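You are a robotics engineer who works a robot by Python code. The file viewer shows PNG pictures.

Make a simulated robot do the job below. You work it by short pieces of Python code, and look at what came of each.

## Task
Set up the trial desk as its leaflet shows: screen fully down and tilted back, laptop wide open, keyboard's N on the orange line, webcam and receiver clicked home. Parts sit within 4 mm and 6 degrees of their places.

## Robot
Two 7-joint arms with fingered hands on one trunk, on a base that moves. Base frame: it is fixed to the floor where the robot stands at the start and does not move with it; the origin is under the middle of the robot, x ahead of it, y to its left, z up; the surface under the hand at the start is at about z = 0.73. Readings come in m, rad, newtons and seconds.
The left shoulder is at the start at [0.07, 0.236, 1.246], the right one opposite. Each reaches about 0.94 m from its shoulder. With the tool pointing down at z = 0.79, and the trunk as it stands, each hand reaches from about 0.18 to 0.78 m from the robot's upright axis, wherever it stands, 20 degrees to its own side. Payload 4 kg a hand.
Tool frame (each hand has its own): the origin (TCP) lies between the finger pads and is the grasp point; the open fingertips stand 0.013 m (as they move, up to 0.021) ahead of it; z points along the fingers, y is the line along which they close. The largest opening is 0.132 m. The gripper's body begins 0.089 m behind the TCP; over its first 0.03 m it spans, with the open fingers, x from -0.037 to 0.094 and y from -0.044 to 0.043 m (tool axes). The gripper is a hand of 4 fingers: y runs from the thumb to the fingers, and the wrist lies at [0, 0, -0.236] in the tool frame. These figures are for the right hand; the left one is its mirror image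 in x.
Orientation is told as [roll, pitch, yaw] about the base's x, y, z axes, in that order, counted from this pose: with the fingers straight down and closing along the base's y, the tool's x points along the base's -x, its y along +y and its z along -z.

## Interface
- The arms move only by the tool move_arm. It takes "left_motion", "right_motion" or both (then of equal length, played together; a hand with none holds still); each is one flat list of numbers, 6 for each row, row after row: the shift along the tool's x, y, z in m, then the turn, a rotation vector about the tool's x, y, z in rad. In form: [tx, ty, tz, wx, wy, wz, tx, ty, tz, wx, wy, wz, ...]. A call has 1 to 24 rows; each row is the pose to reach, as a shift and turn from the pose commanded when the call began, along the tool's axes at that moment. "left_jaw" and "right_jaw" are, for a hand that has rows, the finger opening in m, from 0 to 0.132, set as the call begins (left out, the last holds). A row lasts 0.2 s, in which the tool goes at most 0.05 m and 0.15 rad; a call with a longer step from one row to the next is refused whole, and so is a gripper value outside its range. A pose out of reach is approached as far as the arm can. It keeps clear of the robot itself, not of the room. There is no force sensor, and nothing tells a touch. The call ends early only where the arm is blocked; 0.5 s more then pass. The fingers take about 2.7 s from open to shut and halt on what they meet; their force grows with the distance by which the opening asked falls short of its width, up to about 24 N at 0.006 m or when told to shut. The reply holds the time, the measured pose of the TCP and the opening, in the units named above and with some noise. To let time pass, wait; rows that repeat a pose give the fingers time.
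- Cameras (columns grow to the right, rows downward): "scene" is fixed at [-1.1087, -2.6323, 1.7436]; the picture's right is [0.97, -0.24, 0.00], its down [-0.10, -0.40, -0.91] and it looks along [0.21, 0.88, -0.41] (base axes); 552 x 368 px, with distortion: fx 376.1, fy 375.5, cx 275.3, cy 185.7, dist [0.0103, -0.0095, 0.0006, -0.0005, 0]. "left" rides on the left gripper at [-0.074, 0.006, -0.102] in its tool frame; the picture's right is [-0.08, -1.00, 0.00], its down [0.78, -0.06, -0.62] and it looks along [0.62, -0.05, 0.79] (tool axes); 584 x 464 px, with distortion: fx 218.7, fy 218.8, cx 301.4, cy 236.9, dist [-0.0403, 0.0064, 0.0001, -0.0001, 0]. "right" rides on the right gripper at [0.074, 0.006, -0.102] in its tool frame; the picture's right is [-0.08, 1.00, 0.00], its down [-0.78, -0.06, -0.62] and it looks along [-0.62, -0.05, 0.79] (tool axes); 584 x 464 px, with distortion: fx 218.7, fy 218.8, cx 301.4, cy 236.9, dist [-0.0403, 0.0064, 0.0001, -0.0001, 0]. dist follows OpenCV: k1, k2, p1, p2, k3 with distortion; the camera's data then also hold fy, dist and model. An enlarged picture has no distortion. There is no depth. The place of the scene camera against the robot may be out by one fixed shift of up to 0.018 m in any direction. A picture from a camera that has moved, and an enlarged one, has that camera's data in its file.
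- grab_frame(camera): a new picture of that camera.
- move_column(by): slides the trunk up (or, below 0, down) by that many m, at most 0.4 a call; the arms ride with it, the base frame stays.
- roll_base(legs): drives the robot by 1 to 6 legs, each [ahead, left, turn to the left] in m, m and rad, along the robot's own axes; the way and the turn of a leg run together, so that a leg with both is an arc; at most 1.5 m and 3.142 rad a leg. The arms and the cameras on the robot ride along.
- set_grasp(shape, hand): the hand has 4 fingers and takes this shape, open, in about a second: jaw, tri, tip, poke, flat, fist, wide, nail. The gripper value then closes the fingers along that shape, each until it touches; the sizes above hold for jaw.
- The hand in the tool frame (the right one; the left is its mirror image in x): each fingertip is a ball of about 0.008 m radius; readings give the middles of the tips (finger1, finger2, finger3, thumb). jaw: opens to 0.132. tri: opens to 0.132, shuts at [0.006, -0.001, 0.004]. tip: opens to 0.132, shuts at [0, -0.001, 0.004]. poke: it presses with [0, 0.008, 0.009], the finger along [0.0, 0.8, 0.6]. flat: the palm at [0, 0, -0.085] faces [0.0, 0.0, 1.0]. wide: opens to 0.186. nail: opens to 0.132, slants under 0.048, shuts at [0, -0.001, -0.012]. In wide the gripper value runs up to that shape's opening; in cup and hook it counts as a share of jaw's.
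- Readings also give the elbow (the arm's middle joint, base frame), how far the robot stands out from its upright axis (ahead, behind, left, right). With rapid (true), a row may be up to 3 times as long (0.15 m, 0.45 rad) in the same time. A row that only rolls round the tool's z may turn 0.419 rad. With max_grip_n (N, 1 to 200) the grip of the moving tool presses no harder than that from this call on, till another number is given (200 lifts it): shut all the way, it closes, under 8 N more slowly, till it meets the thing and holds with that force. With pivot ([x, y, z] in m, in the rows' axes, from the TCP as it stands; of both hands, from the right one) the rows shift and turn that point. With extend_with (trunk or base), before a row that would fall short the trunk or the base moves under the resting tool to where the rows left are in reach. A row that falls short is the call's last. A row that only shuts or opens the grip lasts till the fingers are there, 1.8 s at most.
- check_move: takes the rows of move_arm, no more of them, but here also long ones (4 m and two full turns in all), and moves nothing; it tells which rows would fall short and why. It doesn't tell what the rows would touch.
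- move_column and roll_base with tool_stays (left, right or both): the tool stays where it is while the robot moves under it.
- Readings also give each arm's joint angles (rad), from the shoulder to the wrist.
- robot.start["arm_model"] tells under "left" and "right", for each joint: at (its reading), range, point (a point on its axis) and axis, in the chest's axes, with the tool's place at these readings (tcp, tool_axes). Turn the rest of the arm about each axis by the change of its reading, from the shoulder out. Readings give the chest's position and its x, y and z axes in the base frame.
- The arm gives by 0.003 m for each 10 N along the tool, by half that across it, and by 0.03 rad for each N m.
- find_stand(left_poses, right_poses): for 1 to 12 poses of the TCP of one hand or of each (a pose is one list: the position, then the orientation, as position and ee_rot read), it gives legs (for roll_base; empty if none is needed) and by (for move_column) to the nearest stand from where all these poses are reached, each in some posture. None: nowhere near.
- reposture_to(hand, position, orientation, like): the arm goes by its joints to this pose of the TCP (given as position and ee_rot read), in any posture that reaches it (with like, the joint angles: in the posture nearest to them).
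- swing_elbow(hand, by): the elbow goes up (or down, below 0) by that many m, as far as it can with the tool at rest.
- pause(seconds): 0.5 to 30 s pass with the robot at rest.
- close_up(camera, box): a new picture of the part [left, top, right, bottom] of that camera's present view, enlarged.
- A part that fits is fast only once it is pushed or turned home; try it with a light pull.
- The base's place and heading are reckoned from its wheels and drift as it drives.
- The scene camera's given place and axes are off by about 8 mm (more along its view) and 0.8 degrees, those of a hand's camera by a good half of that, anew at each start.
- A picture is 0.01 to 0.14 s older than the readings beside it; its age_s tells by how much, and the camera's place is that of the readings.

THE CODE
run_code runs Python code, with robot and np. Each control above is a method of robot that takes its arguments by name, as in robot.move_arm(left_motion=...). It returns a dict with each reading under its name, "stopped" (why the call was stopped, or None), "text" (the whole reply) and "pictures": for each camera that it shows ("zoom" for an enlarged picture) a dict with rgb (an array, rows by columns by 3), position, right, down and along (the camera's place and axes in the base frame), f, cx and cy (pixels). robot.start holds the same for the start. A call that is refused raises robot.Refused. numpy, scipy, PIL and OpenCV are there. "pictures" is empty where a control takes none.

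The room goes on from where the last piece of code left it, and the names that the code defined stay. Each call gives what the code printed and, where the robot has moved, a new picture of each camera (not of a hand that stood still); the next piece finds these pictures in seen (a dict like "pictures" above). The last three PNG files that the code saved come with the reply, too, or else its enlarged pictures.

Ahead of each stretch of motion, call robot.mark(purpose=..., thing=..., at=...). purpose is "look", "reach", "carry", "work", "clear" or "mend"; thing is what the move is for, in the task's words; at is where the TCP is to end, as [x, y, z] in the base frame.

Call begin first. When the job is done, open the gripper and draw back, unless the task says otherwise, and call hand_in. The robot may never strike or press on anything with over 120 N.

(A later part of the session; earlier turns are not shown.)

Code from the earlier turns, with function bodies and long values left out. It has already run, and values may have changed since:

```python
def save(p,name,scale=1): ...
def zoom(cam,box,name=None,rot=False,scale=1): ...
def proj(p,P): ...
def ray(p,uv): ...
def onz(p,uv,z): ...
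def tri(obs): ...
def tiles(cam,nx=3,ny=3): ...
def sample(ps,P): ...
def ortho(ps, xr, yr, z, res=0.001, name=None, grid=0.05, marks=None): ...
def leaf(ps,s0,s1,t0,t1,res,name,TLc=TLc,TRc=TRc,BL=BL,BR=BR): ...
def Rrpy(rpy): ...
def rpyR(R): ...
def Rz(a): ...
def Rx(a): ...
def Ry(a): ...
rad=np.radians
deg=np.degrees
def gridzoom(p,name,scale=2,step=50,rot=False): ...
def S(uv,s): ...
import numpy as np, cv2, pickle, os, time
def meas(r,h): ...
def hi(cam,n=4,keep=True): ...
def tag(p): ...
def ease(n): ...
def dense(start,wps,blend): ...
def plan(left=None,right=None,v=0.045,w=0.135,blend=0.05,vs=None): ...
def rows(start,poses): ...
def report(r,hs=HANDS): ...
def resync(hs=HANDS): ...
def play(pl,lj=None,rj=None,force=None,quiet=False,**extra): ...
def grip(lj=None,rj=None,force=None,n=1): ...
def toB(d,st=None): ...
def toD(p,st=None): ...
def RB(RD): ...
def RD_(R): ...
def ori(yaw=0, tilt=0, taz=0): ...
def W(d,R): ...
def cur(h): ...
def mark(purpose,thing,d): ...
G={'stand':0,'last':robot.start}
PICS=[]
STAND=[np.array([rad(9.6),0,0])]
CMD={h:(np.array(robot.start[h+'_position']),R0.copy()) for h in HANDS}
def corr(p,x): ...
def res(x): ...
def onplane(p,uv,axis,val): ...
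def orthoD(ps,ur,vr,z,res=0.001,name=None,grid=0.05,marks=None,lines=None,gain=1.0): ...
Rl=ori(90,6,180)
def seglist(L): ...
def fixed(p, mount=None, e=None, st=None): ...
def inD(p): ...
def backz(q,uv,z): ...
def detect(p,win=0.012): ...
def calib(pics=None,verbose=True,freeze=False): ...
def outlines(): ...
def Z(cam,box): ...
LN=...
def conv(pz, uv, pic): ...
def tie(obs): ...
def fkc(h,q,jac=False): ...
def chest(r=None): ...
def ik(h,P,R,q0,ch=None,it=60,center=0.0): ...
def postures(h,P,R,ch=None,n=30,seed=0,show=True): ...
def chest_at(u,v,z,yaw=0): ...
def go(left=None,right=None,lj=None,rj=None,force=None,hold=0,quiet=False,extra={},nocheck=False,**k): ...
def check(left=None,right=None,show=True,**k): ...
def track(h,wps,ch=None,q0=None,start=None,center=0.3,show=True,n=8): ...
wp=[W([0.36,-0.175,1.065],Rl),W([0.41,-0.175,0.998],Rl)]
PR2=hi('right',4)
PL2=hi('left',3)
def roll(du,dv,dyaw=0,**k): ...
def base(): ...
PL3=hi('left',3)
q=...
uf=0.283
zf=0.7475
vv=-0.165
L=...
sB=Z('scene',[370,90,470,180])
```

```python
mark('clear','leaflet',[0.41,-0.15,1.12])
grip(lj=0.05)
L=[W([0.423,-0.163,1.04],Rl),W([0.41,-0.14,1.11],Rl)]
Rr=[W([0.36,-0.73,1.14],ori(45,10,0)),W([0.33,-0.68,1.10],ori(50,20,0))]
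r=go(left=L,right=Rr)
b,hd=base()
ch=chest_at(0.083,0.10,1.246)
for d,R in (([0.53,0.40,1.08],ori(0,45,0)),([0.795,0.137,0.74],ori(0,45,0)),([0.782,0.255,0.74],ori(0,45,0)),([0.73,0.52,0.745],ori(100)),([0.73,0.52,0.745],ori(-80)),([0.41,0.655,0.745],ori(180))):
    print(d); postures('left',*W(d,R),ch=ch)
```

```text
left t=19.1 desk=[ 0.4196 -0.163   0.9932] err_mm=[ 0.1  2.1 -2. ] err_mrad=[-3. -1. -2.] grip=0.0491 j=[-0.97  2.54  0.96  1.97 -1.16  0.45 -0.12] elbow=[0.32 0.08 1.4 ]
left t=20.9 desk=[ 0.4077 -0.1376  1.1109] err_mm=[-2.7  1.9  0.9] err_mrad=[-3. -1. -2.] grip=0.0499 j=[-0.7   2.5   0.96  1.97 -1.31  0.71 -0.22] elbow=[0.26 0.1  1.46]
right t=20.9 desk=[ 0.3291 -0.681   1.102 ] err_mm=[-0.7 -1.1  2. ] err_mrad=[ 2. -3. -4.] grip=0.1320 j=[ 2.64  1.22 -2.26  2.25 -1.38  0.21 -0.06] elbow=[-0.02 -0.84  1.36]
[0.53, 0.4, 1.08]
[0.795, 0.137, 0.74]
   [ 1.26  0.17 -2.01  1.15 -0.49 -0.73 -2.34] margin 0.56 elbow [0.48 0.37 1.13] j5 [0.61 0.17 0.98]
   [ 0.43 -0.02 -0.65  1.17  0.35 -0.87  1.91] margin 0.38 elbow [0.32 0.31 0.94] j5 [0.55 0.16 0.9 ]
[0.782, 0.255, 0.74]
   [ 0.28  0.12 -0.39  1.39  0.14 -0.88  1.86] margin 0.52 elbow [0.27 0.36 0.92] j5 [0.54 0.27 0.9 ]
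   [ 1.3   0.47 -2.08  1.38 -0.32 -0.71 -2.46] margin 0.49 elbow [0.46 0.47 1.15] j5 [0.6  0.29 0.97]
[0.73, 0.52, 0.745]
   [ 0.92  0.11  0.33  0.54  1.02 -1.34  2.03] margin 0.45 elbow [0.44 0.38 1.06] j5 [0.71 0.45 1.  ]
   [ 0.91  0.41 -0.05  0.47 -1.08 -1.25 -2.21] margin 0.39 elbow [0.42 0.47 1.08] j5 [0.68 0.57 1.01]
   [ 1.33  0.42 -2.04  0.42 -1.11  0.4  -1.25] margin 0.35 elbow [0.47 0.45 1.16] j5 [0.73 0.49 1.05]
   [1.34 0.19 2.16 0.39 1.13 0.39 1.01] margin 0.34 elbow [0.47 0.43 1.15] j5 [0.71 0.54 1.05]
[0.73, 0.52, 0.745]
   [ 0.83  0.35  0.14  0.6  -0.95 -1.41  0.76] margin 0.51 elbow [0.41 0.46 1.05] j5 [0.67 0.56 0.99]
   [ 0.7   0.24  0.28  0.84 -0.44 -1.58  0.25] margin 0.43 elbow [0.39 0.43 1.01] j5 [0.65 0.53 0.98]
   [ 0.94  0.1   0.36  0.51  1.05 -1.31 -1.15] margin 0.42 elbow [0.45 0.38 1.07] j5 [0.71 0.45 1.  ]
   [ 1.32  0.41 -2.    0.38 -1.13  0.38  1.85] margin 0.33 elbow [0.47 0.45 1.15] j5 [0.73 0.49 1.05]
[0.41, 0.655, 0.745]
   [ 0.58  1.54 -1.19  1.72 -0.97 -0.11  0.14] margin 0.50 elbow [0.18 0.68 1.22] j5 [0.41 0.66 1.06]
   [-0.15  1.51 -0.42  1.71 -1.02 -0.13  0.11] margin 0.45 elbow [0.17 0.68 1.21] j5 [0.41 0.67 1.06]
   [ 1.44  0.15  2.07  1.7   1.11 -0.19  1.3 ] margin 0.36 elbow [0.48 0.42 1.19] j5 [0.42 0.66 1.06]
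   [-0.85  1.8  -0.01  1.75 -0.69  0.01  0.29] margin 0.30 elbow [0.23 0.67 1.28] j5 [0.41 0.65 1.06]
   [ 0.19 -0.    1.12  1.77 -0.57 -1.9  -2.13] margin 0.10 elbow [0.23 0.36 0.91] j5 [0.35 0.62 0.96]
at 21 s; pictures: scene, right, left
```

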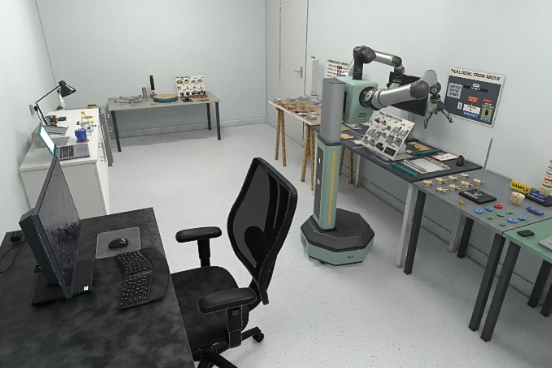

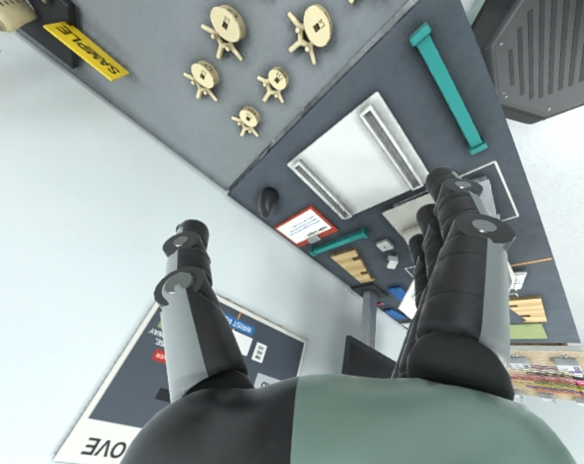

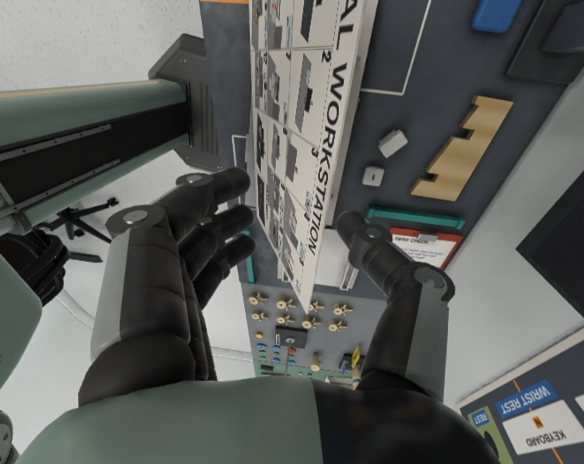

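```python
def jpath(h,q1,ch=None,q0=None,n=11):
    c_,A=ch or chest(); q0=np.array(G['last'][h+'_joint angles'] if q0 is None else q0)
    for t in np.linspace(0,1,n):
        P,Rt,pts=fkc(h,q0+(q1-q0)*t); print('   tcp',np.round(toD(A@P+c_),2),'wrist',np.round(toD(A@pts[5]+c_),2),'elbow',np.round(toD(A@pts[3]+c_),2))
ch=chest_at(0.043,0.12,1.246)
for d,R in (([0.50,0.45,1.0],ori(30,15,0)),([0.50,0.45,1.0],ori(90,0,0))):
    o=postures('left',*W(d,R),ch=ch)
    jpath('left',o[0][0],ch)
for d,R in (([0.795,0.137,0.74],ori(0,48,0)),([0.73,0.52,0.745],ori(100))):
    print(d); postures('left',*W(d,R),ch=ch)
```

```text
[-0.5   2.18  0.42  2.28 -0.97  0.06 -1.54] margin 0.23 elbow [0.23 0.63 1.42] j5 [0.41 0.45 1.3 ]
   [ 2.06  1.22 -1.93  2.26 -1.41 -0.03 -1.6 ] margin 0.06 elbow [0.24 0.67 1.31] j5 [0.42 0.45 1.3 ]
   [ 2.41 -0.4   2.38  2.29  0.83  0.08 -1.17] margin 0.00 elbow [0.34 0.24 1.48] j5 [0.41 0.45 1.3 ]
   tcp [0.49 0.33 1.12] wrist [0.52 0.33 1.35] elbow [0.31 0.54 1.46]
   tcp [0.5  0.35 1.1 ] wrist [0.51 0.35 1.34] elbow [0.3  0.55 1.46]
   tcp [0.5  0.36 1.09] wrist [0.51 0.36 1.33] elbow [0.3  0.56 1.46]
   tcp [0.51 0.38 1.08] wrist [0.5  0.38 1.32] elbow [0.29 0.57 1.45]
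   tcp [0.51 0.4  1.07] wrist [0.49 0.39 1.3 ] elbow [0.28 0.58 1.45]
   tcp [0.51 0.41 1.06] wrist [0.49 0.4  1.29] elbow [0.27 0.59 1.44]
   tcp [0.51 0.42 1.04] wrist [0.48 0.42 1.28] elbow [0.27 0.6  1.44]
   tcp [0.51 0.43 1.03] wrist [0.47 0.43 1.27] elbow [0.26 0.61 1.43]
   tcp [0.51 0.44 1.02] wrist [0.46 0.44 1.25] elbow [0.25 0.62 1.43]
   tcp [0.5  0.45 1.01] wrist [0.45 0.44 1.24] elbow [0.24 0.63 1.42]
   tcp [0.5  0.45 1.  ] wrist [0.44 0.45 1.23] elbow [0.23 0.63 1.42]
   [-0.63  2.34  0.48  2.07 -1.02  0.38 -0.55] margin 0.23 elbow [0.28 0.6  1.43] j5 [0.47 0.43 1.31]
   [ 2.16  1.02 -2.13  2.03 -1.41  0.25 -0.63] margin 0.06 elbow [0.29 0.64 1.35] j5 [0.48 0.44 1.31]
   [ 2.34 -0.4   2.36  2.08  0.87  0.42  0.03] margin 0.00 elbow [0.36 0.24 1.46] j5 [0.47 0.45 1.31]
   tcp [0.49 0.33 1.12] wrist [0.52 0.33 1.35] elbow [0.31 0.54 1.46]
   tcp [0.5  0.34 1.1 ] wrist [0.52 0.34 1.34] elbow [0.31 0.55 1.46]
   tcp [0.5  0.35 1.09] wrist [0.52 0.36 1.33] elbow [0.31 0.55 1.46]
   tcp [0.5  0.37 1.08] wrist [0.52 0.37 1.32] elbow [0.3  0.56 1.45]
   tcp [0.5  0.38 1.07] wrist [0.52 0.38 1.31] elbow [0.3  0.56 1.45]
   tcp [0.51 0.39 1.06] wrist [0.52 0.39 1.29] elbow [0.3  0.57 1.45]
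   tcp [0.51 0.4  1.05] wrist [0.51 0.4  1.28] elbow [0.29 0.57 1.45]
   tcp [0.51 0.42 1.04] wrist [0.51 0.42 1.27] elbow [0.29 0.58 1.44]
   tcp [0.5  0.43 1.02] wrist [0.51 0.43 1.26] elbow [0.29 0.58 1.44]
   tcp [0.5  0.44 1.01] wrist [0.5  0.44 1.25] elbow [0.28 0.59 1.44]
   tcp [0.5  0.45 1.  ] wrist [0.5  0.45 1.24] elbow [0.28 0.6  1.43]
[0.795, 0.137, 0.74]
   [ 1.23  0.05 -2.04  0.92 -0.42 -0.65 -2.38] margin 0.45 elbow [0.43 0.34 1.12] j5 [0.59 0.17 0.96]
   [ 0.55 -0.09 -0.67  0.94  0.33 -0.74  1.97] margin 0.31 elbow [0.31 0.3  0.97] j5 [0.54 0.16 0.9 ]
[0.73, 0.52, 0.745]
   [ 1.03  0.14  0.27  0.3   0.61 -1.28  2.47] margin 0.26 elbow [0.42 0.41 1.1 ] j5 [0.68 0.46 1.  ]
   [ 1.02  0.31 -0.02  0.28 -0.62 -1.27 -2.63] margin 0.24 elbow [0.41 0.46 1.1 ] j5 [0.66 0.54 1.  ]
at 21 s; pictures: none, as the robot has not moved
```

```python
mark('reach','receiver',[0.795,0.137,0.74])
b,hd=base()
r=roll(0.045-b[0],0.12-b[1],-hd)
PR4=hi('right',3); print(len(detect(PR4))); PL4=hi('left',3); print(len(detect(PL4))); calib()
check(left=[W([0.52,0.42,1.0],ori(40,15,0)),W([0.62,0.3,0.86],ori(0,45,0)),W([0.795,0.137,0.75],ori(0,48,0))])
orthoD(PL4,(0.15,0.9),(-0.3,0.8),LN['z'],0.0008,'a.png',0.1,lines=outlines());
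```

```text
left t=23.6 desk=[0.4948 0.3347 1.1112] err_mm=[0. 0. 0.] err_mrad=[0. 0. 0.] grip=0.0499 j=[-0.7   2.5   0.96  1.97 -1.31  0.71 -0.21] elbow=[0.31 0.55 1.45]
right t=23.6 desk=[ 0.5149 -0.2169  1.101 ] err_mm=[0. 0. 0.] err_mrad=[0. 0. 0.] grip=0.1320 j=[ 2.65  1.22 -2.26  2.25 -1.38  0.21 -0.06] elbow=[ 0.2  -0.43  1.36]
base [0.0458 0.1205 0.    ] 0.4616637300479729
26
53
 pic 5 left st 1 n 11 rms 0.19 e [ 0.1 -0.2  0.   0.   0.   0.6]
 pic 6 right st 2 n 26 rms 7.70 e [ 0.9 -0.3 -0.2  0.1  0.2  0.2]
 pic 7 left st 2 n 53 rms 0.18 e [-0.7  0.   0.1 -0.1 -0.2  0.7]
mountL [-3.6  4.9  3.3  3.6  0.6 -0.5] +- [1.3 1.7 2.  0.8 1.5 2. ]
mountR [ 0.3 -4.9  5.7 -4.5 -2.  -4.3] +- [1.3 1.9 1.9 1.3 1.7 2.2]
z 0.7291 +- 0.0022 stand [173.3   0.2   3.1] +- [2.5 1.2 1.2]
check(23 rows): ['left hand would fall short: row 15, 16, 17, 18, 19, 20, 21, 22, 23 (row 15: joint 1, 2 at its end (1 is at the shoulder); short by 0.009 m and 0.035 rad; another posture of the arm reaches the last pose; with extend_with the robot looks for a place from which the rows are in reach)']
at 24 s; pictures: scene, right, left, a.png
```

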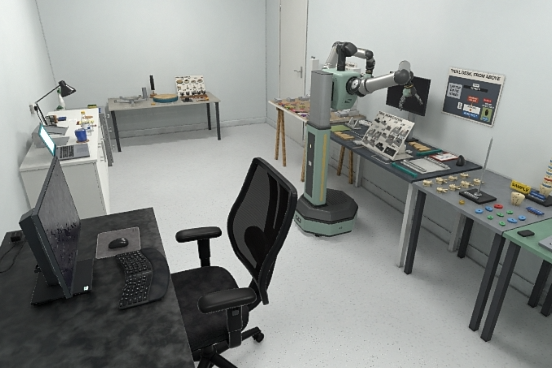

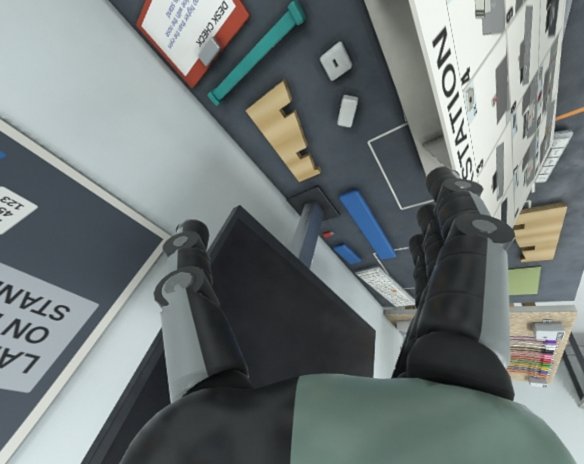

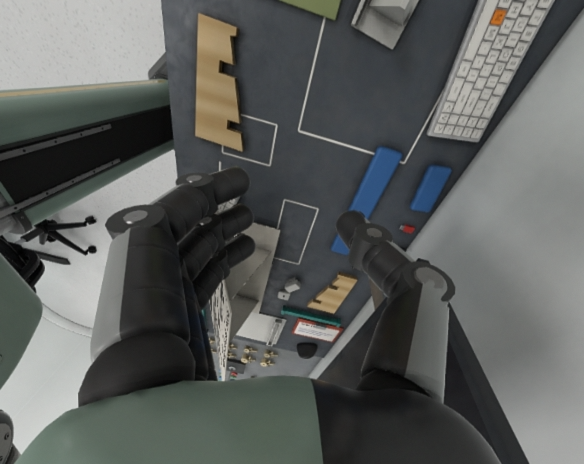

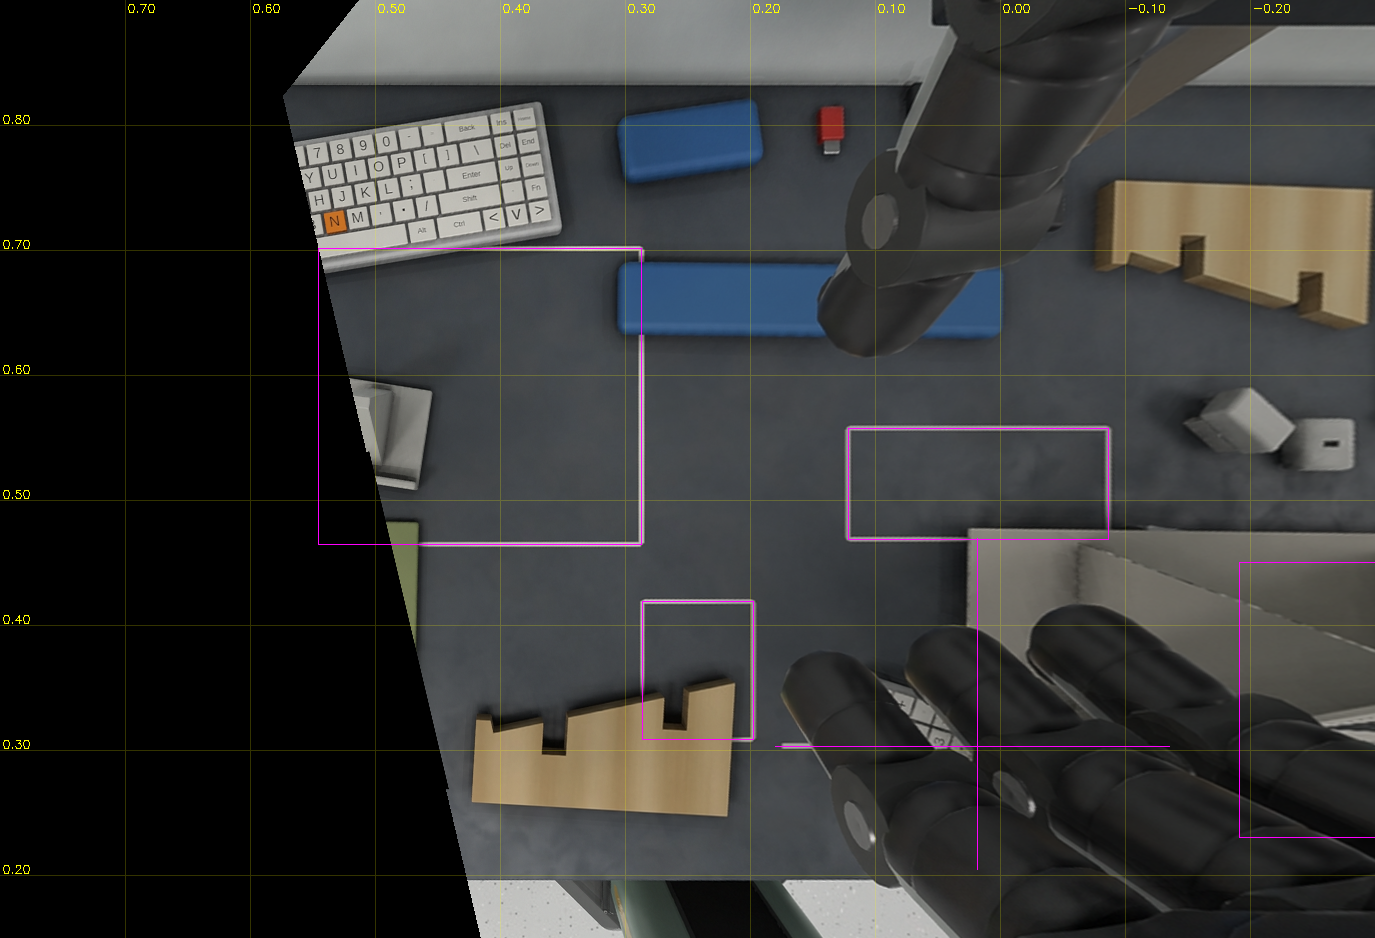

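```python
def prune(p,th=0.002):
    q=fixed(p); keep=[]
    for o in p['obs']:
        X=backz(q,np.array([o[2]]),LN['z'])[0]
        if abs(X[o[1]]-LN[o[0]])<th: keep.append(o)
    p['obs']=keep
def look(cam,n=3,cal=True,verbose=True):
    p=hi(cam,n); detect(p,0.010)
    if cal and len(p['obs'])>=3:
        calib(verbose=False); detect(p,0.002); prune(p,0.0015); calib(verbose=False)
    if verbose: print('pic',p['id'],cam,'n',len(p['obs']),sorted(set(o[0] for o in p['obs'])),'e',np.round(p.get('e',np.zeros(6))*1000,1),'stand',np.round(STAND[G['stand']]*1000,1),'z %.4f'%LN['z'])
    return p
for p in PICS: detect(p,0.002); prune(p,0.0015)
calib(verbose=2)
for d,R in (([0.55,0.45,0.93],ori(20,25,0)),([0.58,0.40,0.90],ori(0,40,0))):
    o=postures('left',*W(d,R))
    o=[x for x in o if x[0][0]>0.3 and x[0][2]<0]
    jpath('left',o[0][0])
```

```text
pic 0 right st 0 n 18 rms 0.20 e [ 0.2  0.5  0.1 -0.1  0.1 -0.4]
 pic 1 left st 0 n 43 rms 0.21 e [ 0.2  0.1 -1.2 -0.2  0.  -0.6]
 pic 2 left st 0 n 15 rms 0.21 e [ 0.   0.4 -0.4 -0.3  0.  -0.5]
 pic 3 right st 0 n 35 rms 0.15 e [-0.4  0.1 -0.1 -0.  -0.4  0.1]
 pic 4 left st 0 n 14 rms 0.45 e [ 0.6 -1.   1.6  0.8  0.3 -0.1]
 pic 5 left st 1 n 11 rms 0.17 e [ 0.1 -0.2  0.   0.   0.   0.5]
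 pic 6 right st 2 n 24 rms 0.17 e [ 0.8 -0.3 -0.2  0.   0.2  0.3]
 pic 7 left st 2 n 51 rms 0.18 e [-0.7 -0.   0.1 -0.  -0.2  0.7]
mountL [-3.7  5.   3.2  3.6  0.6 -0.5] +- [1.3 1.7 2.  0.8 1.5 2. ]
mountR [ 0.4 -4.9  5.7 -4.6 -1.9 -4.3] +- [1.3 1.9 1.9 1.3 1.7 2.2]
z 0.7290 +- 0.0022 stand [173.5   0.3   3. ] +- [2.5 1.2 1.2]
{'standu0': 0.4649, 'standu1': 0.7015, 'standv0': 0.2872, 'standv1': 0.5454, 'numu0': 0.3087, 'numu1': 0.4191, 'numv0': 0.1978, 'numv1': 0.2865, 'holdu0': 0.4691, 'holdu1': 0.5578, 'holdv0': -0.0865, 'holdv1': 0.1219, 'padu0': 0.2303, 'padu1': 0.45, 'padv0': -0.3704, 'padv1': -0.1916, 'kb': 0.3036, 'orange': 0.0181, 'z': 0.729}
   [-0.73  2.19  0.36  2.21 -0.7  -0.27 -1.81] margin 0.30 elbow [0.27 0.63 1.38] j5 [0.43 0.46 1.22]
   [ 1.52  1.27 -1.61  2.18 -1.22 -0.39 -1.95] margin 0.24 elbow [0.24 0.67 1.24] j5 [0.44 0.47 1.22]
   [ 0.14  0.14  0.13  2.22  0.46 -1.98  1.41] margin 0.02 elbow [0.19 0.4  0.91] j5 [0.41 0.41 1.09]
   [ 2.14 -0.38  2.37  2.21  0.87 -0.3  -1.32] margin 0.02 elbow [0.4  0.24 1.4 ] j5 [0.44 0.45 1.22]
   tcp [0.49 0.32 1.11] wrist [0.52 0.33 1.35] elbow [0.31 0.54 1.46]
   tcp [0.51 0.43 1.13] wrist [0.5  0.42 1.37] elbow [0.25 0.57 1.47]
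   tcp [0.51 0.51 1.14] wrist [0.47 0.5  1.37] elbow [0.2  0.61 1.46]
   tcp [0.49 0.58 1.12] wrist [0.44 0.56 1.35] elbow [0.15 0.64 1.44]
   tcp [0.47 0.62 1.09] wrist [0.41 0.6  1.32] elbow [0.11 0.66 1.39]
   tcp [0.46 0.63 1.05] wrist [0.4  0.62 1.27] elbow [0.1  0.68 1.35]
   tcp [0.47 0.61 1.  ] wrist [0.4  0.61 1.23] elbow [0.1  0.69 1.3 ]
   tcp [0.49 0.57 0.96] wrist [0.41 0.58 1.19] elbow [0.12 0.7  1.26]
   tcp [0.51 0.53 0.94] wrist [0.43 0.54 1.16] elbow [0.16 0.69 1.24]
   tcp [0.53 0.48 0.93] wrist [0.44 0.5  1.15] elbow [0.2  0.69 1.23]
   tcp [0.55 0.45 0.93] wrist [0.45 0.45 1.14] elbow [0.24 0.67 1.24]
   [ 1.18  1.21 -1.48  2.23 -0.9  -0.81 -2.44] margin 0.28 elbow [0.25 0.66 1.19] j5 [0.42 0.44 1.15]
   [ 0.02 -0.02 -0.02  2.23  0.85 -1.54  0.73] margin 0.28 elbow [0.15 0.34 0.9 ] j5 [0.39 0.34 1.05]
   [-0.97  2.32  0.36  2.25 -0.39 -0.7  -2.15] margin 0.19 elbow [0.33 0.6  1.36] j5 [0.42 0.43 1.15]
   tcp [0.49 0.32 1.11] wrist [0.52 0.33 1.35] elbow [0.31 0.54 1.46]
   tcp [0.52 0.42 1.12] wrist [0.51 0.41 1.36] elbow [0.26 0.57 1.47]
   tcp [0.53 0.51 1.12] wrist [0.48 0.49 1.35] elbow [0.21 0.61 1.45]
   tcp [0.52 0.57 1.1 ] wrist [0.45 0.55 1.32] elbow [0.17 0.64 1.43]
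   tcp [0.51 0.61 1.07] wrist [0.43 0.59 1.29] elbow [0.13 0.67 1.39]
   tcp [0.51 0.62 1.02] wrist [0.41 0.6  1.24] elbow [0.12 0.68 1.34]
   tcp [0.52 0.61 0.98] wrist [0.41 0.59 1.19] elbow [0.12 0.69 1.29]
   tcp [0.53 0.57 0.94] wrist [0.41 0.56 1.14] elbow [0.14 0.7  1.25]
   tcp [0.55 0.51 0.91] wrist [0.42 0.51 1.11] elbow [0.17 0.69 1.22]
   tcp [0.57 0.46 0.9 ] wrist [0.43 0.45 1.09] elbow [0.21 0.68 1.2 ]
   tcp [0.58 0.4  0.9 ] wrist [0.43 0.4  1.08] elbow [0.25 0.66 1.19]
at 24 s; pictures: none, as the robot has not moved
```

```python
def repost(h,d,R,like=None):
    P,Rb=W(d,R); kw={} if like is None else dict(like=[float(x) for x in like])
    r=robot.reposture_to(hand=h,position=[float(x) for x in P],orientation=[float(x) for x in rpyR(Rb)],**kw)
    CMD[h]=(P,Rb); report(r,[h]); return r
def shape(h,s):
    r=robot.set_grasp(shape=s,hand=h); G['last']=r; print(s,r[h+'_grip_width'],r[h+'_fingertips']); return r
shape('left','nail')
d,R=[0.56,0.49,0.95],ori(10,35,0)
o=[x for x in postures('left',*W(d,R),show=False) if x[0][0]>0.3 and x[0][2]<0]
r=repost('left',d,R,o[0][0])
PL5=look('left',4)
orthoD(PL5,(0.15,0.9),(0.0,0.85),LN['z'],0.0007,'a.png',0.05,lines=outlines());
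```

```text
nail 0.1321 [[-0.0233, 0.0968, -0.0073], [-0.0004, 0.0726, 0.0051], [0.0227, 0.0943, -0.0063], [-0.001, -0.0734, 0.0054]]
left t=28.8 desk=[0.5603 0.4907 0.9496] err_mm=[ 0.2  0.7 -0.4] err_mrad=[-1.  1. -1.] grip=0.1320 j=[ 0.73  1.42 -0.77  2.23 -1.12 -0.51 -2.35] elbow=[0.18 0.69 1.2 ]
pic 8 left n 53 ['holdu0', 'holdu1', 'holdv0', 'holdv1', 'numv1', 'orange', 'standu0', 'standu1', 'standv0', 'standv1'] e [ 0.4 -0.4 -0.2 -0.2 -0.1  0.6] stand [172.6   0.3   3.1] z 0.7289
at 29 s; pictures: scene, right, left, a.png
```

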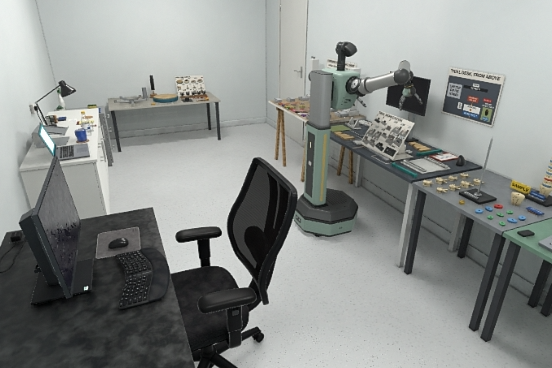

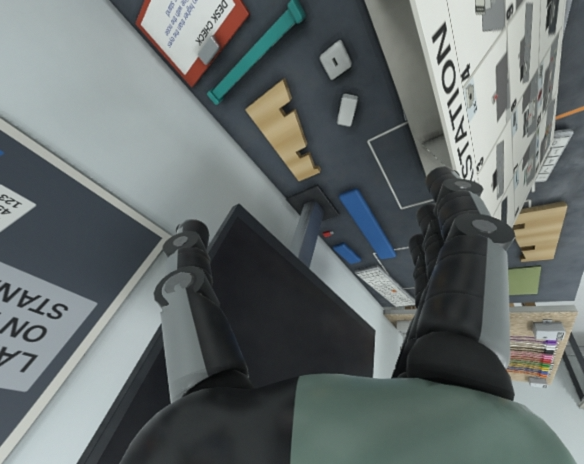

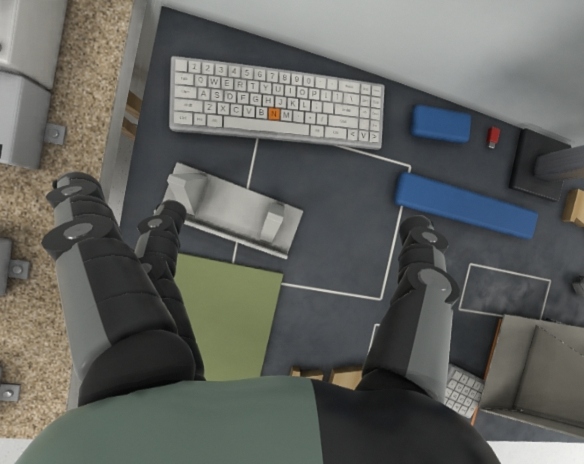

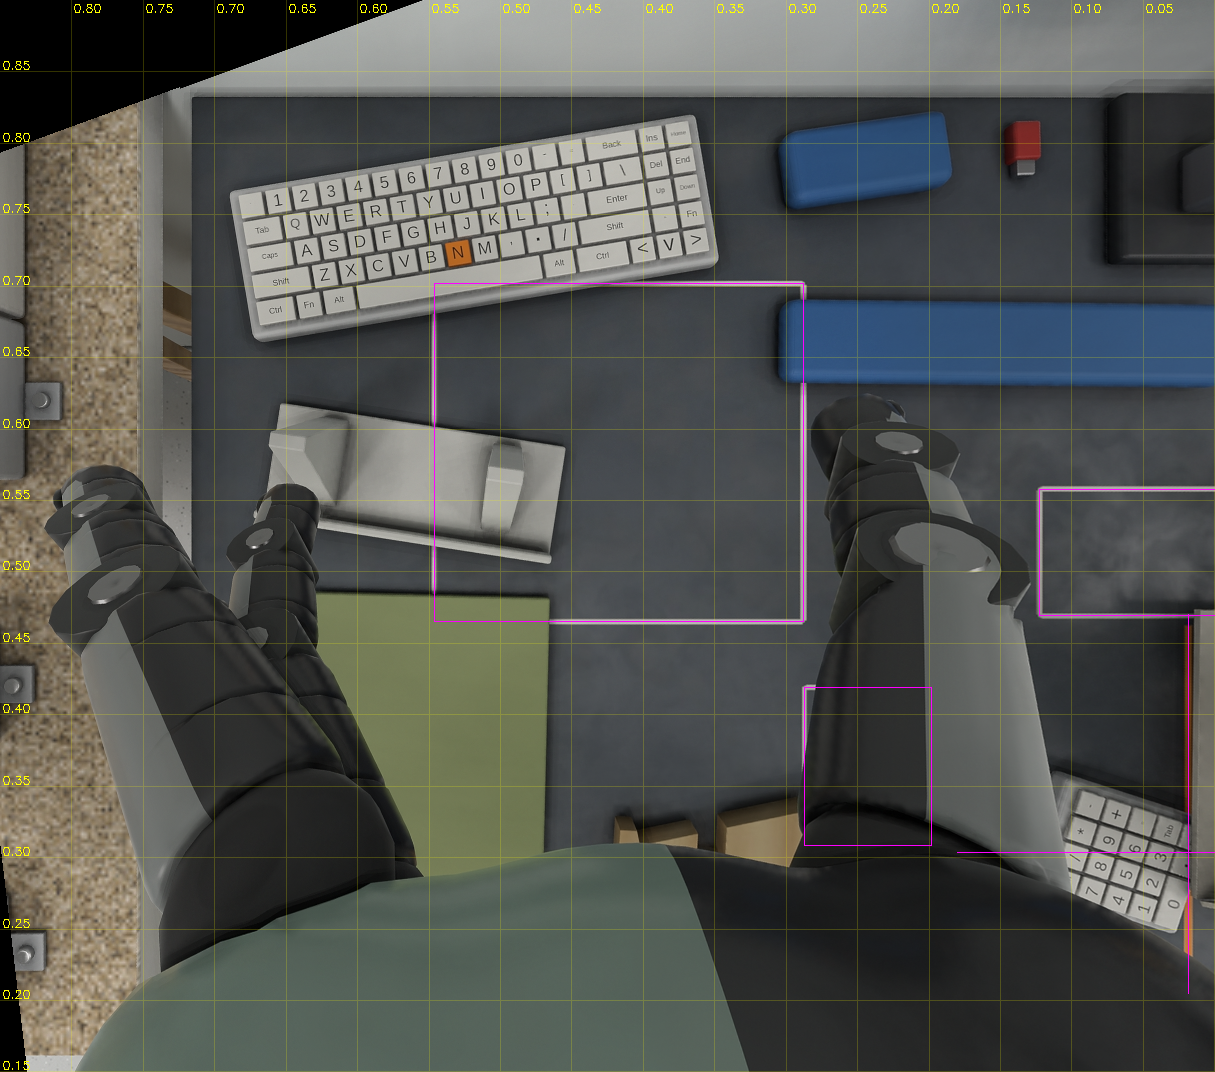

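```python
def boxpts(u,v,z,st=0.015):
    g=[np.linspace(a,b,max(2,int((b-a)/st)+1)) for a,b in (u,v,z)]
    return np.stack(np.meshgrid(*g,indexing='ij'),-1).reshape(-1,3)
def platepts(p0,e1,e2,st=0.015):
    p0,e1,e2=map(np.array,(p0,e1,e2)); s,t=np.meshgrid(np.linspace(0,1,int(np.linalg.norm(e1)/st)+2),np.linspace(0,1,int(np.linalg.norm(e2)/st)+2))
    return (p0+s[...,None]*e1+t[...,None]*e2).reshape(-1,3)
OBS={'screen':boxpts((0.666,0.70),(-0.208,0.245),(1.003,1.282)),'column':boxpts((0.745,0.80),(-0.01,0.047),(0.74,1.27)),
     'leaflet':platepts([0.283,-0.38,0.748],[0,0.42,0],[0.149,0,0.262])}
def segd(P,a,b):
    d=b-a; t=np.clip((P-a)@d/max(d@d,1e-9),0,1); return np.linalg.norm(P-a-t[:,None]*d,axis=1).min()
def caps(h,q,ch=None):
    c_,A=ch or chest(); P,Rt,pts=fkc(h,q); f=lambda x:toD(A@x+c_); sx=1 if h=='right' else -1
    T=lambda v:f(P+Rt@np.array(v)); pts=[f(x) for x in pts]
    return [('upper',pts[1],pts[3],0.055),('fore',pts[3],pts[4],0.045),('wrist',pts[4],pts[5],0.045),('hand',pts[5],T([0,0,-0.125]),0.045),('cam',T([sx*0.04,0.006,-0.125]),T([sx*0.074,0.006,-0.102]),0.022)]
def clear(h,qs,ch=None):
    best={}
    for q in qs:
        for nm,a,b,r_ in caps(h,q,ch):
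            ds={k:segd(P,a,b)-r_ for k,P in OBS.items()}; ds['wall']=0.833-max(a[0],b[0])-r_; ds['desk']=min(a[2],b[2])-r_-0.729
            for k,d in ds.items():
                if d<best.get(k,(9,))[0]: best[k]=(round(float(d),3),nm)
    print('  clearance',{k:v for k,v in best.items() if v[0]<0.12})
def sim(h,wps,ch=None,q0=None,start=None,center=0.3):
    o=track(h,wps,ch,q0,start,center); clear(h,[x[0] for x in o],ch); return o[-1][0]
Rg=ori(90,7.3,-75)
L=[W([0.61,0.37,0.86],ori(65,12,-60)),W([0.657,0.279,0.785],Rg),W([0.659,0.272,0.746],Rg)]
sim('left',L); check(left=L)
L2=[W([0.659,0.272,0.752],Rg),W([0.50,0.345,0.752],Rg),W([0.425,0.352,0.752],Rg),W([0.425,0.352,0.746],Rg)]
sim('left',L+L2);
```

```text
worst 0.0000 minmargin 0.16 [ 1.32  0.39 -1.75  1.07 -1.12 -0.   -0.89] elbow [0.43 0.46 1.16] j5 [0.65 0.31 1.06]
  clearance {'screen': (0.015, 'wrist'), 'desk': (0.087, 'cam')}
check(15 rows): ['every row is in reach']
  worst 0.0000 minmargin 0.16 [ 1.09  1.01 -1.64  2.04 -1.11 -0.39 -0.66] elbow [0.29 0.63 1.15] j5 [0.44 0.41 1.05]
  clearance {'screen': (0.015, 'wrist'), 'desk': (0.087, 'cam')}
at 29 s; pictures: scene
```

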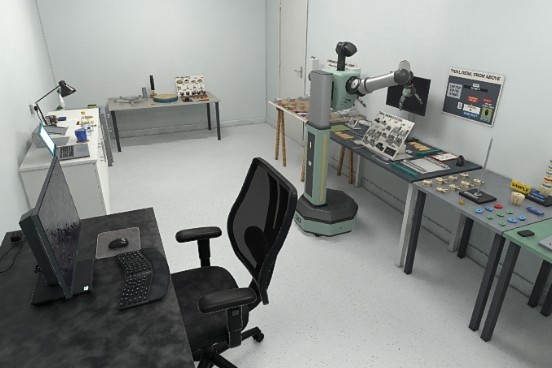

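```python
Rg=ori(90,9,-90)
mark('reach','wrist rest',[0.659,0.275,0.7455])
shape('left','jaw')
L=[W([0.61,0.38,0.86],ori(65,12,-60)),W([0.659,0.283,0.785],Rg)]
r=go(left=L,lj=0.08)
clear('left',[r['left_joint angles']])
P=look('left',3)
orthoD(P,(0.55,0.85),(0.05,0.40),LN['z']+0.012,0.0004,'a.png',0.02,marks=[(0.659,0.275)]);
```

```text
jaw 0.132 [[-0.023, 0.0748, 0.0055], [-0.0004, 0.0726, 0.0051], [0.023, 0.0745, 0.0043], [0.0012, -0.0755, 0.0031]]
left t=33.2 desk=[0.6585 0.2817 0.7842] err_mm=[-0.3 -1.4 -0.8] err_mrad=[5. 4. 2.] grip=0.0795 j=[ 1.29  0.45 -1.52  1.11 -1.3  -0.07 -0.96] elbow=[0.42 0.48 1.16]
  clearance {'screen': (0.024, 'hand')}
pic 9 left n 23 ['holdu1', 'holdv0', 'numu1', 'numv0', 'standu0', 'standu1', 'standv0'] e [-0.6  1.   0.9  0.9  0.4  0.9] stand [172.6  -0.4   2.7] z 0.7299
at 33 s; pictures: scene, left, a.png
```

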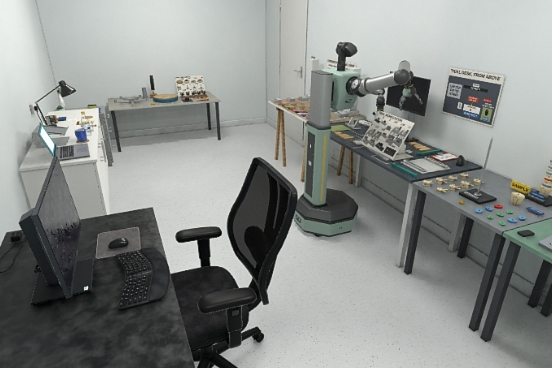

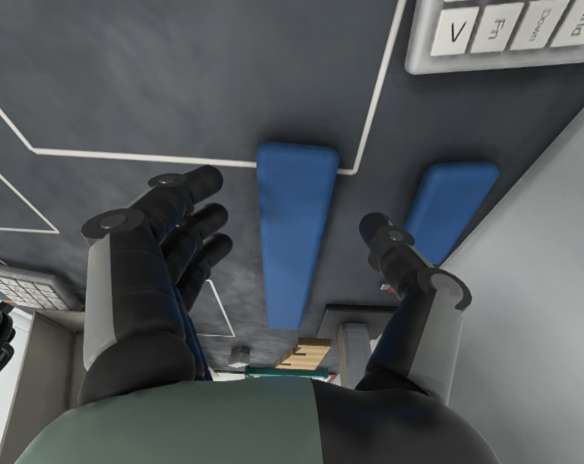

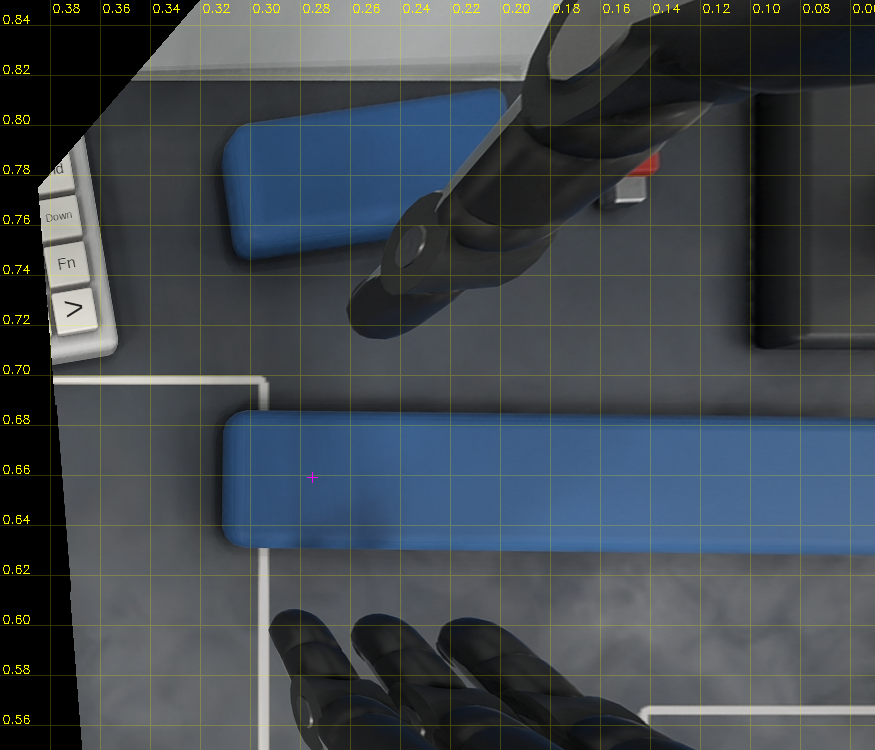

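```python
go(left=[W([0.6585,0.277,0.746],Rg)],v=0.025,lj=0.068)
r=grip(lj=0.0,force=14); print(r['left_fingertips'])
if 0.045<r['left_grip_width']<0.06:
    mark('carry','wrist rest',[0.428,0.352,0.746])
    r=go(left=[W([0.655,0.28,0.751],Rg),W([0.52,0.35,0.751],Rg),W([0.432,0.352,0.751],Rg),W([0.428,0.352,0.7465],Rg)],v=0.035,blend=0.04)
    print(r['left_fingertips'])
```

```text
left t=34.0 desk=[0.6582 0.2776 0.7468] err_mm=[-0.4  0.6  0.8] err_mrad=[7. 8. 1.] grip=0.0678 j=[ 1.24  0.41 -1.54  1.03 -1.24 -0.07 -1.  ] elbow=[0.42 0.46 1.14]
left t=35.5 desk=[0.6566 0.2769 0.7474] err_mm=[-1.8 -0.4  1.4] err_mrad=[ 6. 13. -2.] grip=0.0523 j=[ 1.24  0.41 -1.55  1.02 -1.24 -0.07 -1.  ] elbow=[0.42 0.46 1.13]
[[-0.0228, 0.0381, 0.0058], [-0.0003, 0.0343, 0.0052], [0.0237, 0.0339, 0.0047], [0.0, -0.034, 0.0031]]
left t=37.9 desk=[0.4277 0.3503 0.7475] err_mm=[ 0.  -1.7  1. ] err_mrad=[1. 3. 2.] grip=0.0511 j=[ 1.02  1.02 -1.53  2.02 -1.16 -0.34 -0.69] elbow=[0.29 0.63 1.14]
[[-0.0232, 0.0349, 0.0048], [-0.0003, 0.0343, 0.0052], [0.0236, 0.0331, 0.005], [0.0, -0.034, 0.0031]]
at 38 s; pictures: scene, left
```

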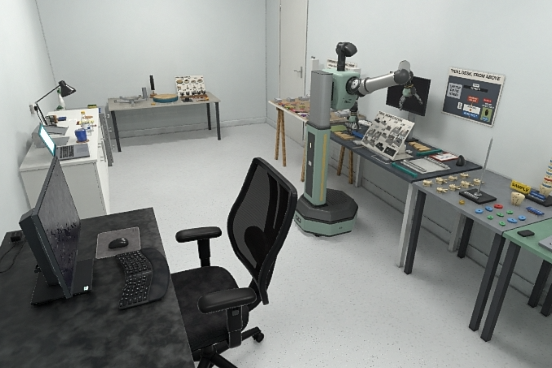

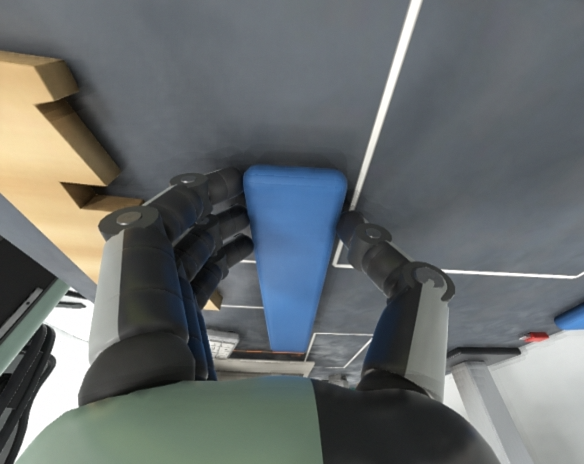

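```python
mark('clear','wrist rest',[0.43,0.36,0.80]); grip(lj=0.07,quiet=False) if False else grip(lj=0.07)
mark('reach','holder',[0.562,0.561,0.743])
Rh=ori(81.7)
L=[W([0.43,0.358,0.785],Rg),W([0.50,0.47,0.835],ori(85,4,-90)),W([0.562,0.561,0.825],Rh)]
r=go(left=L,lj=0.10)
P=look('left',3)
orthoD(P,(0.44,0.84),(0.33,0.73),LN['z']+0.006,0.0004,'a.png',0.02,marks=[(0.562,0.561)]);
```

```text
left t=39.6 desk=[0.4282 0.3493 0.7486] err_mm=[ 0.6 -2.6  2.1] err_mrad=[-1.  6. -4.] grip=0.0723 j=[ 1.03  1.02 -1.53  2.02 -1.16 -0.34 -0.7 ] elbow=[0.29 0.63 1.14]
left t=41.9 desk=[0.5604 0.5632 0.8252] err_mm=[-2.   1.9  0.2] err_mrad=[-4.  3. -2.] grip=0.0989 j=[ 1.39  1.08 -1.64  1.48 -1.34 -0.06 -1.33] elbow=[0.3  0.64 1.21]
pic 10 left n 32 ['holdu0', 'holdu1', 'holdv1', 'numv0', 'numv1', 'standu0', 'standu1', 'standv1'] e [-3.8  0.8 -0.5  0.1  0.1  0.7] stand [173.1  -0.3   2.6] z 0.7301
at 42 s; pictures: scene, left, a.png
```

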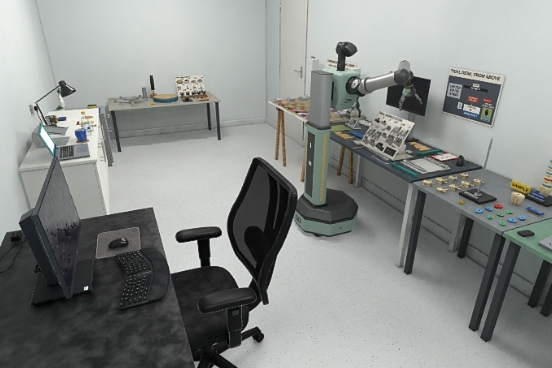

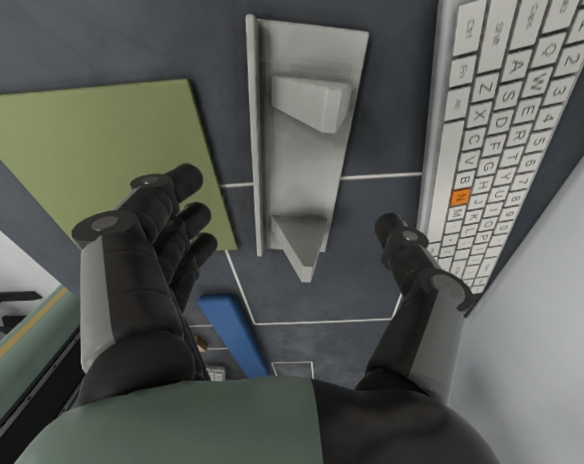

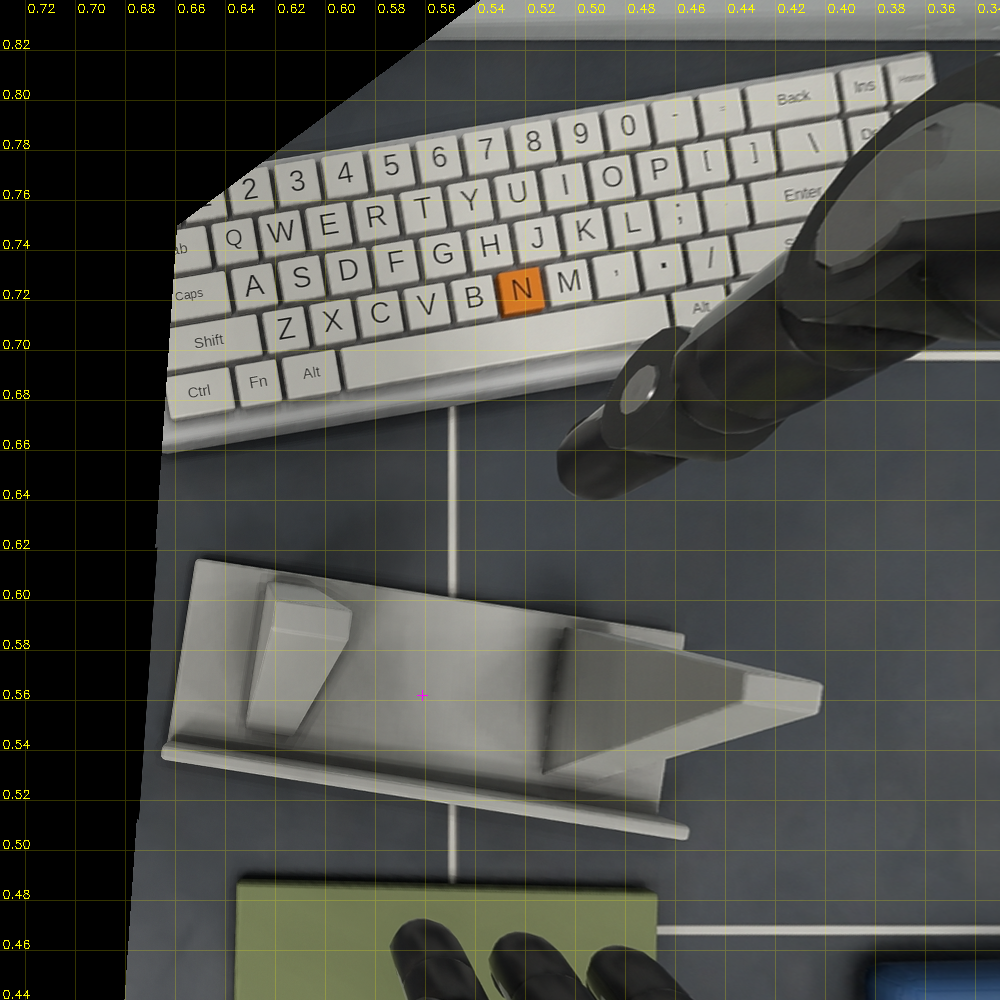

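```python
Rh=ori(81.4,1.2,171)
go(left=[W([0.5619,0.560,0.7427],Rh)],v=0.03,lj=0.094)
r=grip(lj=0.0,force=12); print(r['left_fingertips'])
if 0.07<r['left_grip_width']<0.086:
    mark('carry','holder',[0.548,0.165,0.743])
    r=go(left=[W([0.5619,0.555,0.750],Rh),W([0.555,0.45,0.750],ori(85,1.2,175))],v=0.03,blend=0.01)
    print(r['left_fingertips'])
    z=Z('scene',[335,100,415,155]); save(z,'a.png',2)
```

```text
left t=43.2 desk=[0.5599 0.5586 0.7443] err_mm=[-1.7 -1.8  1.6] err_mrad=[-0.  0.  1.] grip=0.0931 j=[ 1.25  0.99 -1.68  1.33 -1.18 -0.08 -1.39] elbow=[0.32 0.63 1.17]
left t=44.9 desk=[0.5598 0.5589 0.7447] err_mm=[-1.8 -1.5  2. ] err_mrad=[-0. -2.  2.] grip=0.0730 j=[ 1.25  0.99 -1.68  1.33 -1.18 -0.08 -1.39] elbow=[0.32 0.63 1.17]
[[-0.0234, 0.0443, 0.0039], [0.0001, 0.0428, 0.005], [0.0228, 0.0433, 0.0061], [-0.0002, -0.0489, 0.0029]]
left t=46.4 desk=[0.5548 0.4502 0.7506] err_mm=[-0.2  0.2  0.6] err_mrad=[-4.  3. -5.] grip=0.0627 j=[ 1.26  0.88 -1.66  1.52 -1.24 -0.17 -1.04] elbow=[0.34 0.6  1.16]
[[-0.0234, 0.0389, 0.0057], [-0.0007, 0.0369, 0.0045], [0.0229, 0.0371, 0.0049], [0.0003, -0.0422, 0.0042]]
at 46 s; pictures: scene, left, a.png
```

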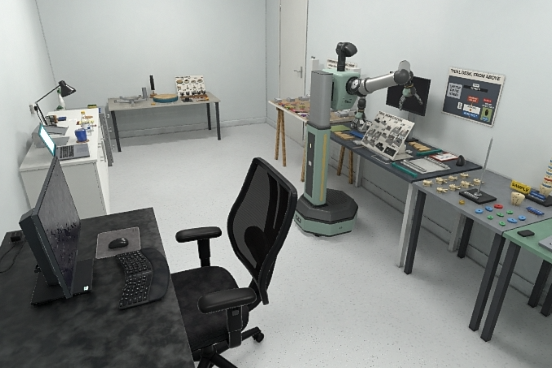

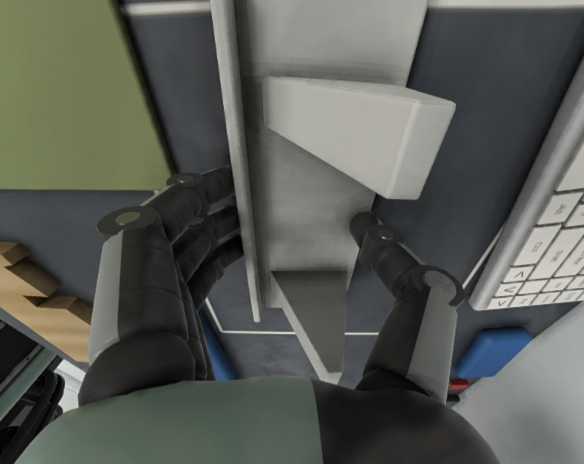

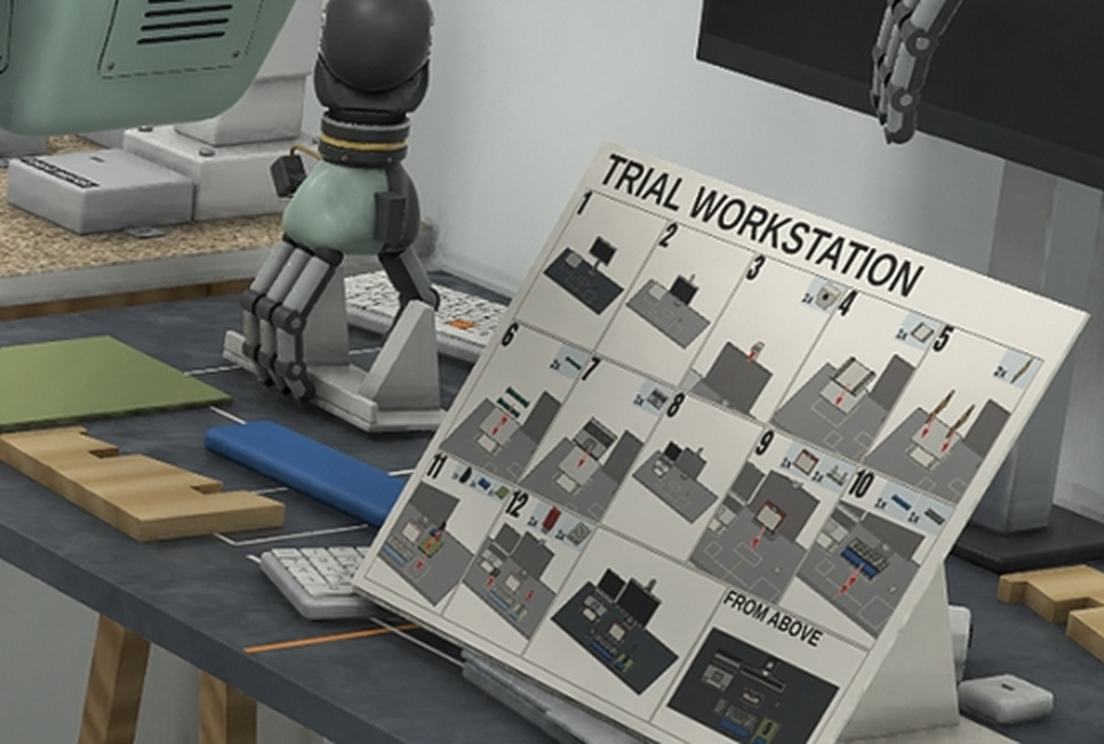

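```python
r=go(left=[W([0.552,0.40,0.748],ori(87,1.2,178)),W([0.548,0.16,0.748],ori(90,1.2,180))],v=0.03,blend=0.03)
print(r['left_fingertips']); clear('left',[r['left_joint angles']])
```

```text
left t=49.2 desk=[0.5488 0.1599 0.7494] err_mm=[0.8 0.1 1.4] err_mrad=[-2. -0. -3.] grip=0.0628 j=[ 1.31  0.24 -1.76  1.4  -1.28 -0.19 -0.42] elbow=[0.44 0.41 1.15]
[[-0.0234, 0.0389, 0.0057], [-0.0007, 0.0369, 0.0045], [0.0229, 0.0371, 0.0049], [0.0003, -0.0422, 0.0042]]
  clearance {'screen': (0.054, 'fore'), 'desk': (0.101, 'hand')}
at 49 s; pictures: scene, left
```

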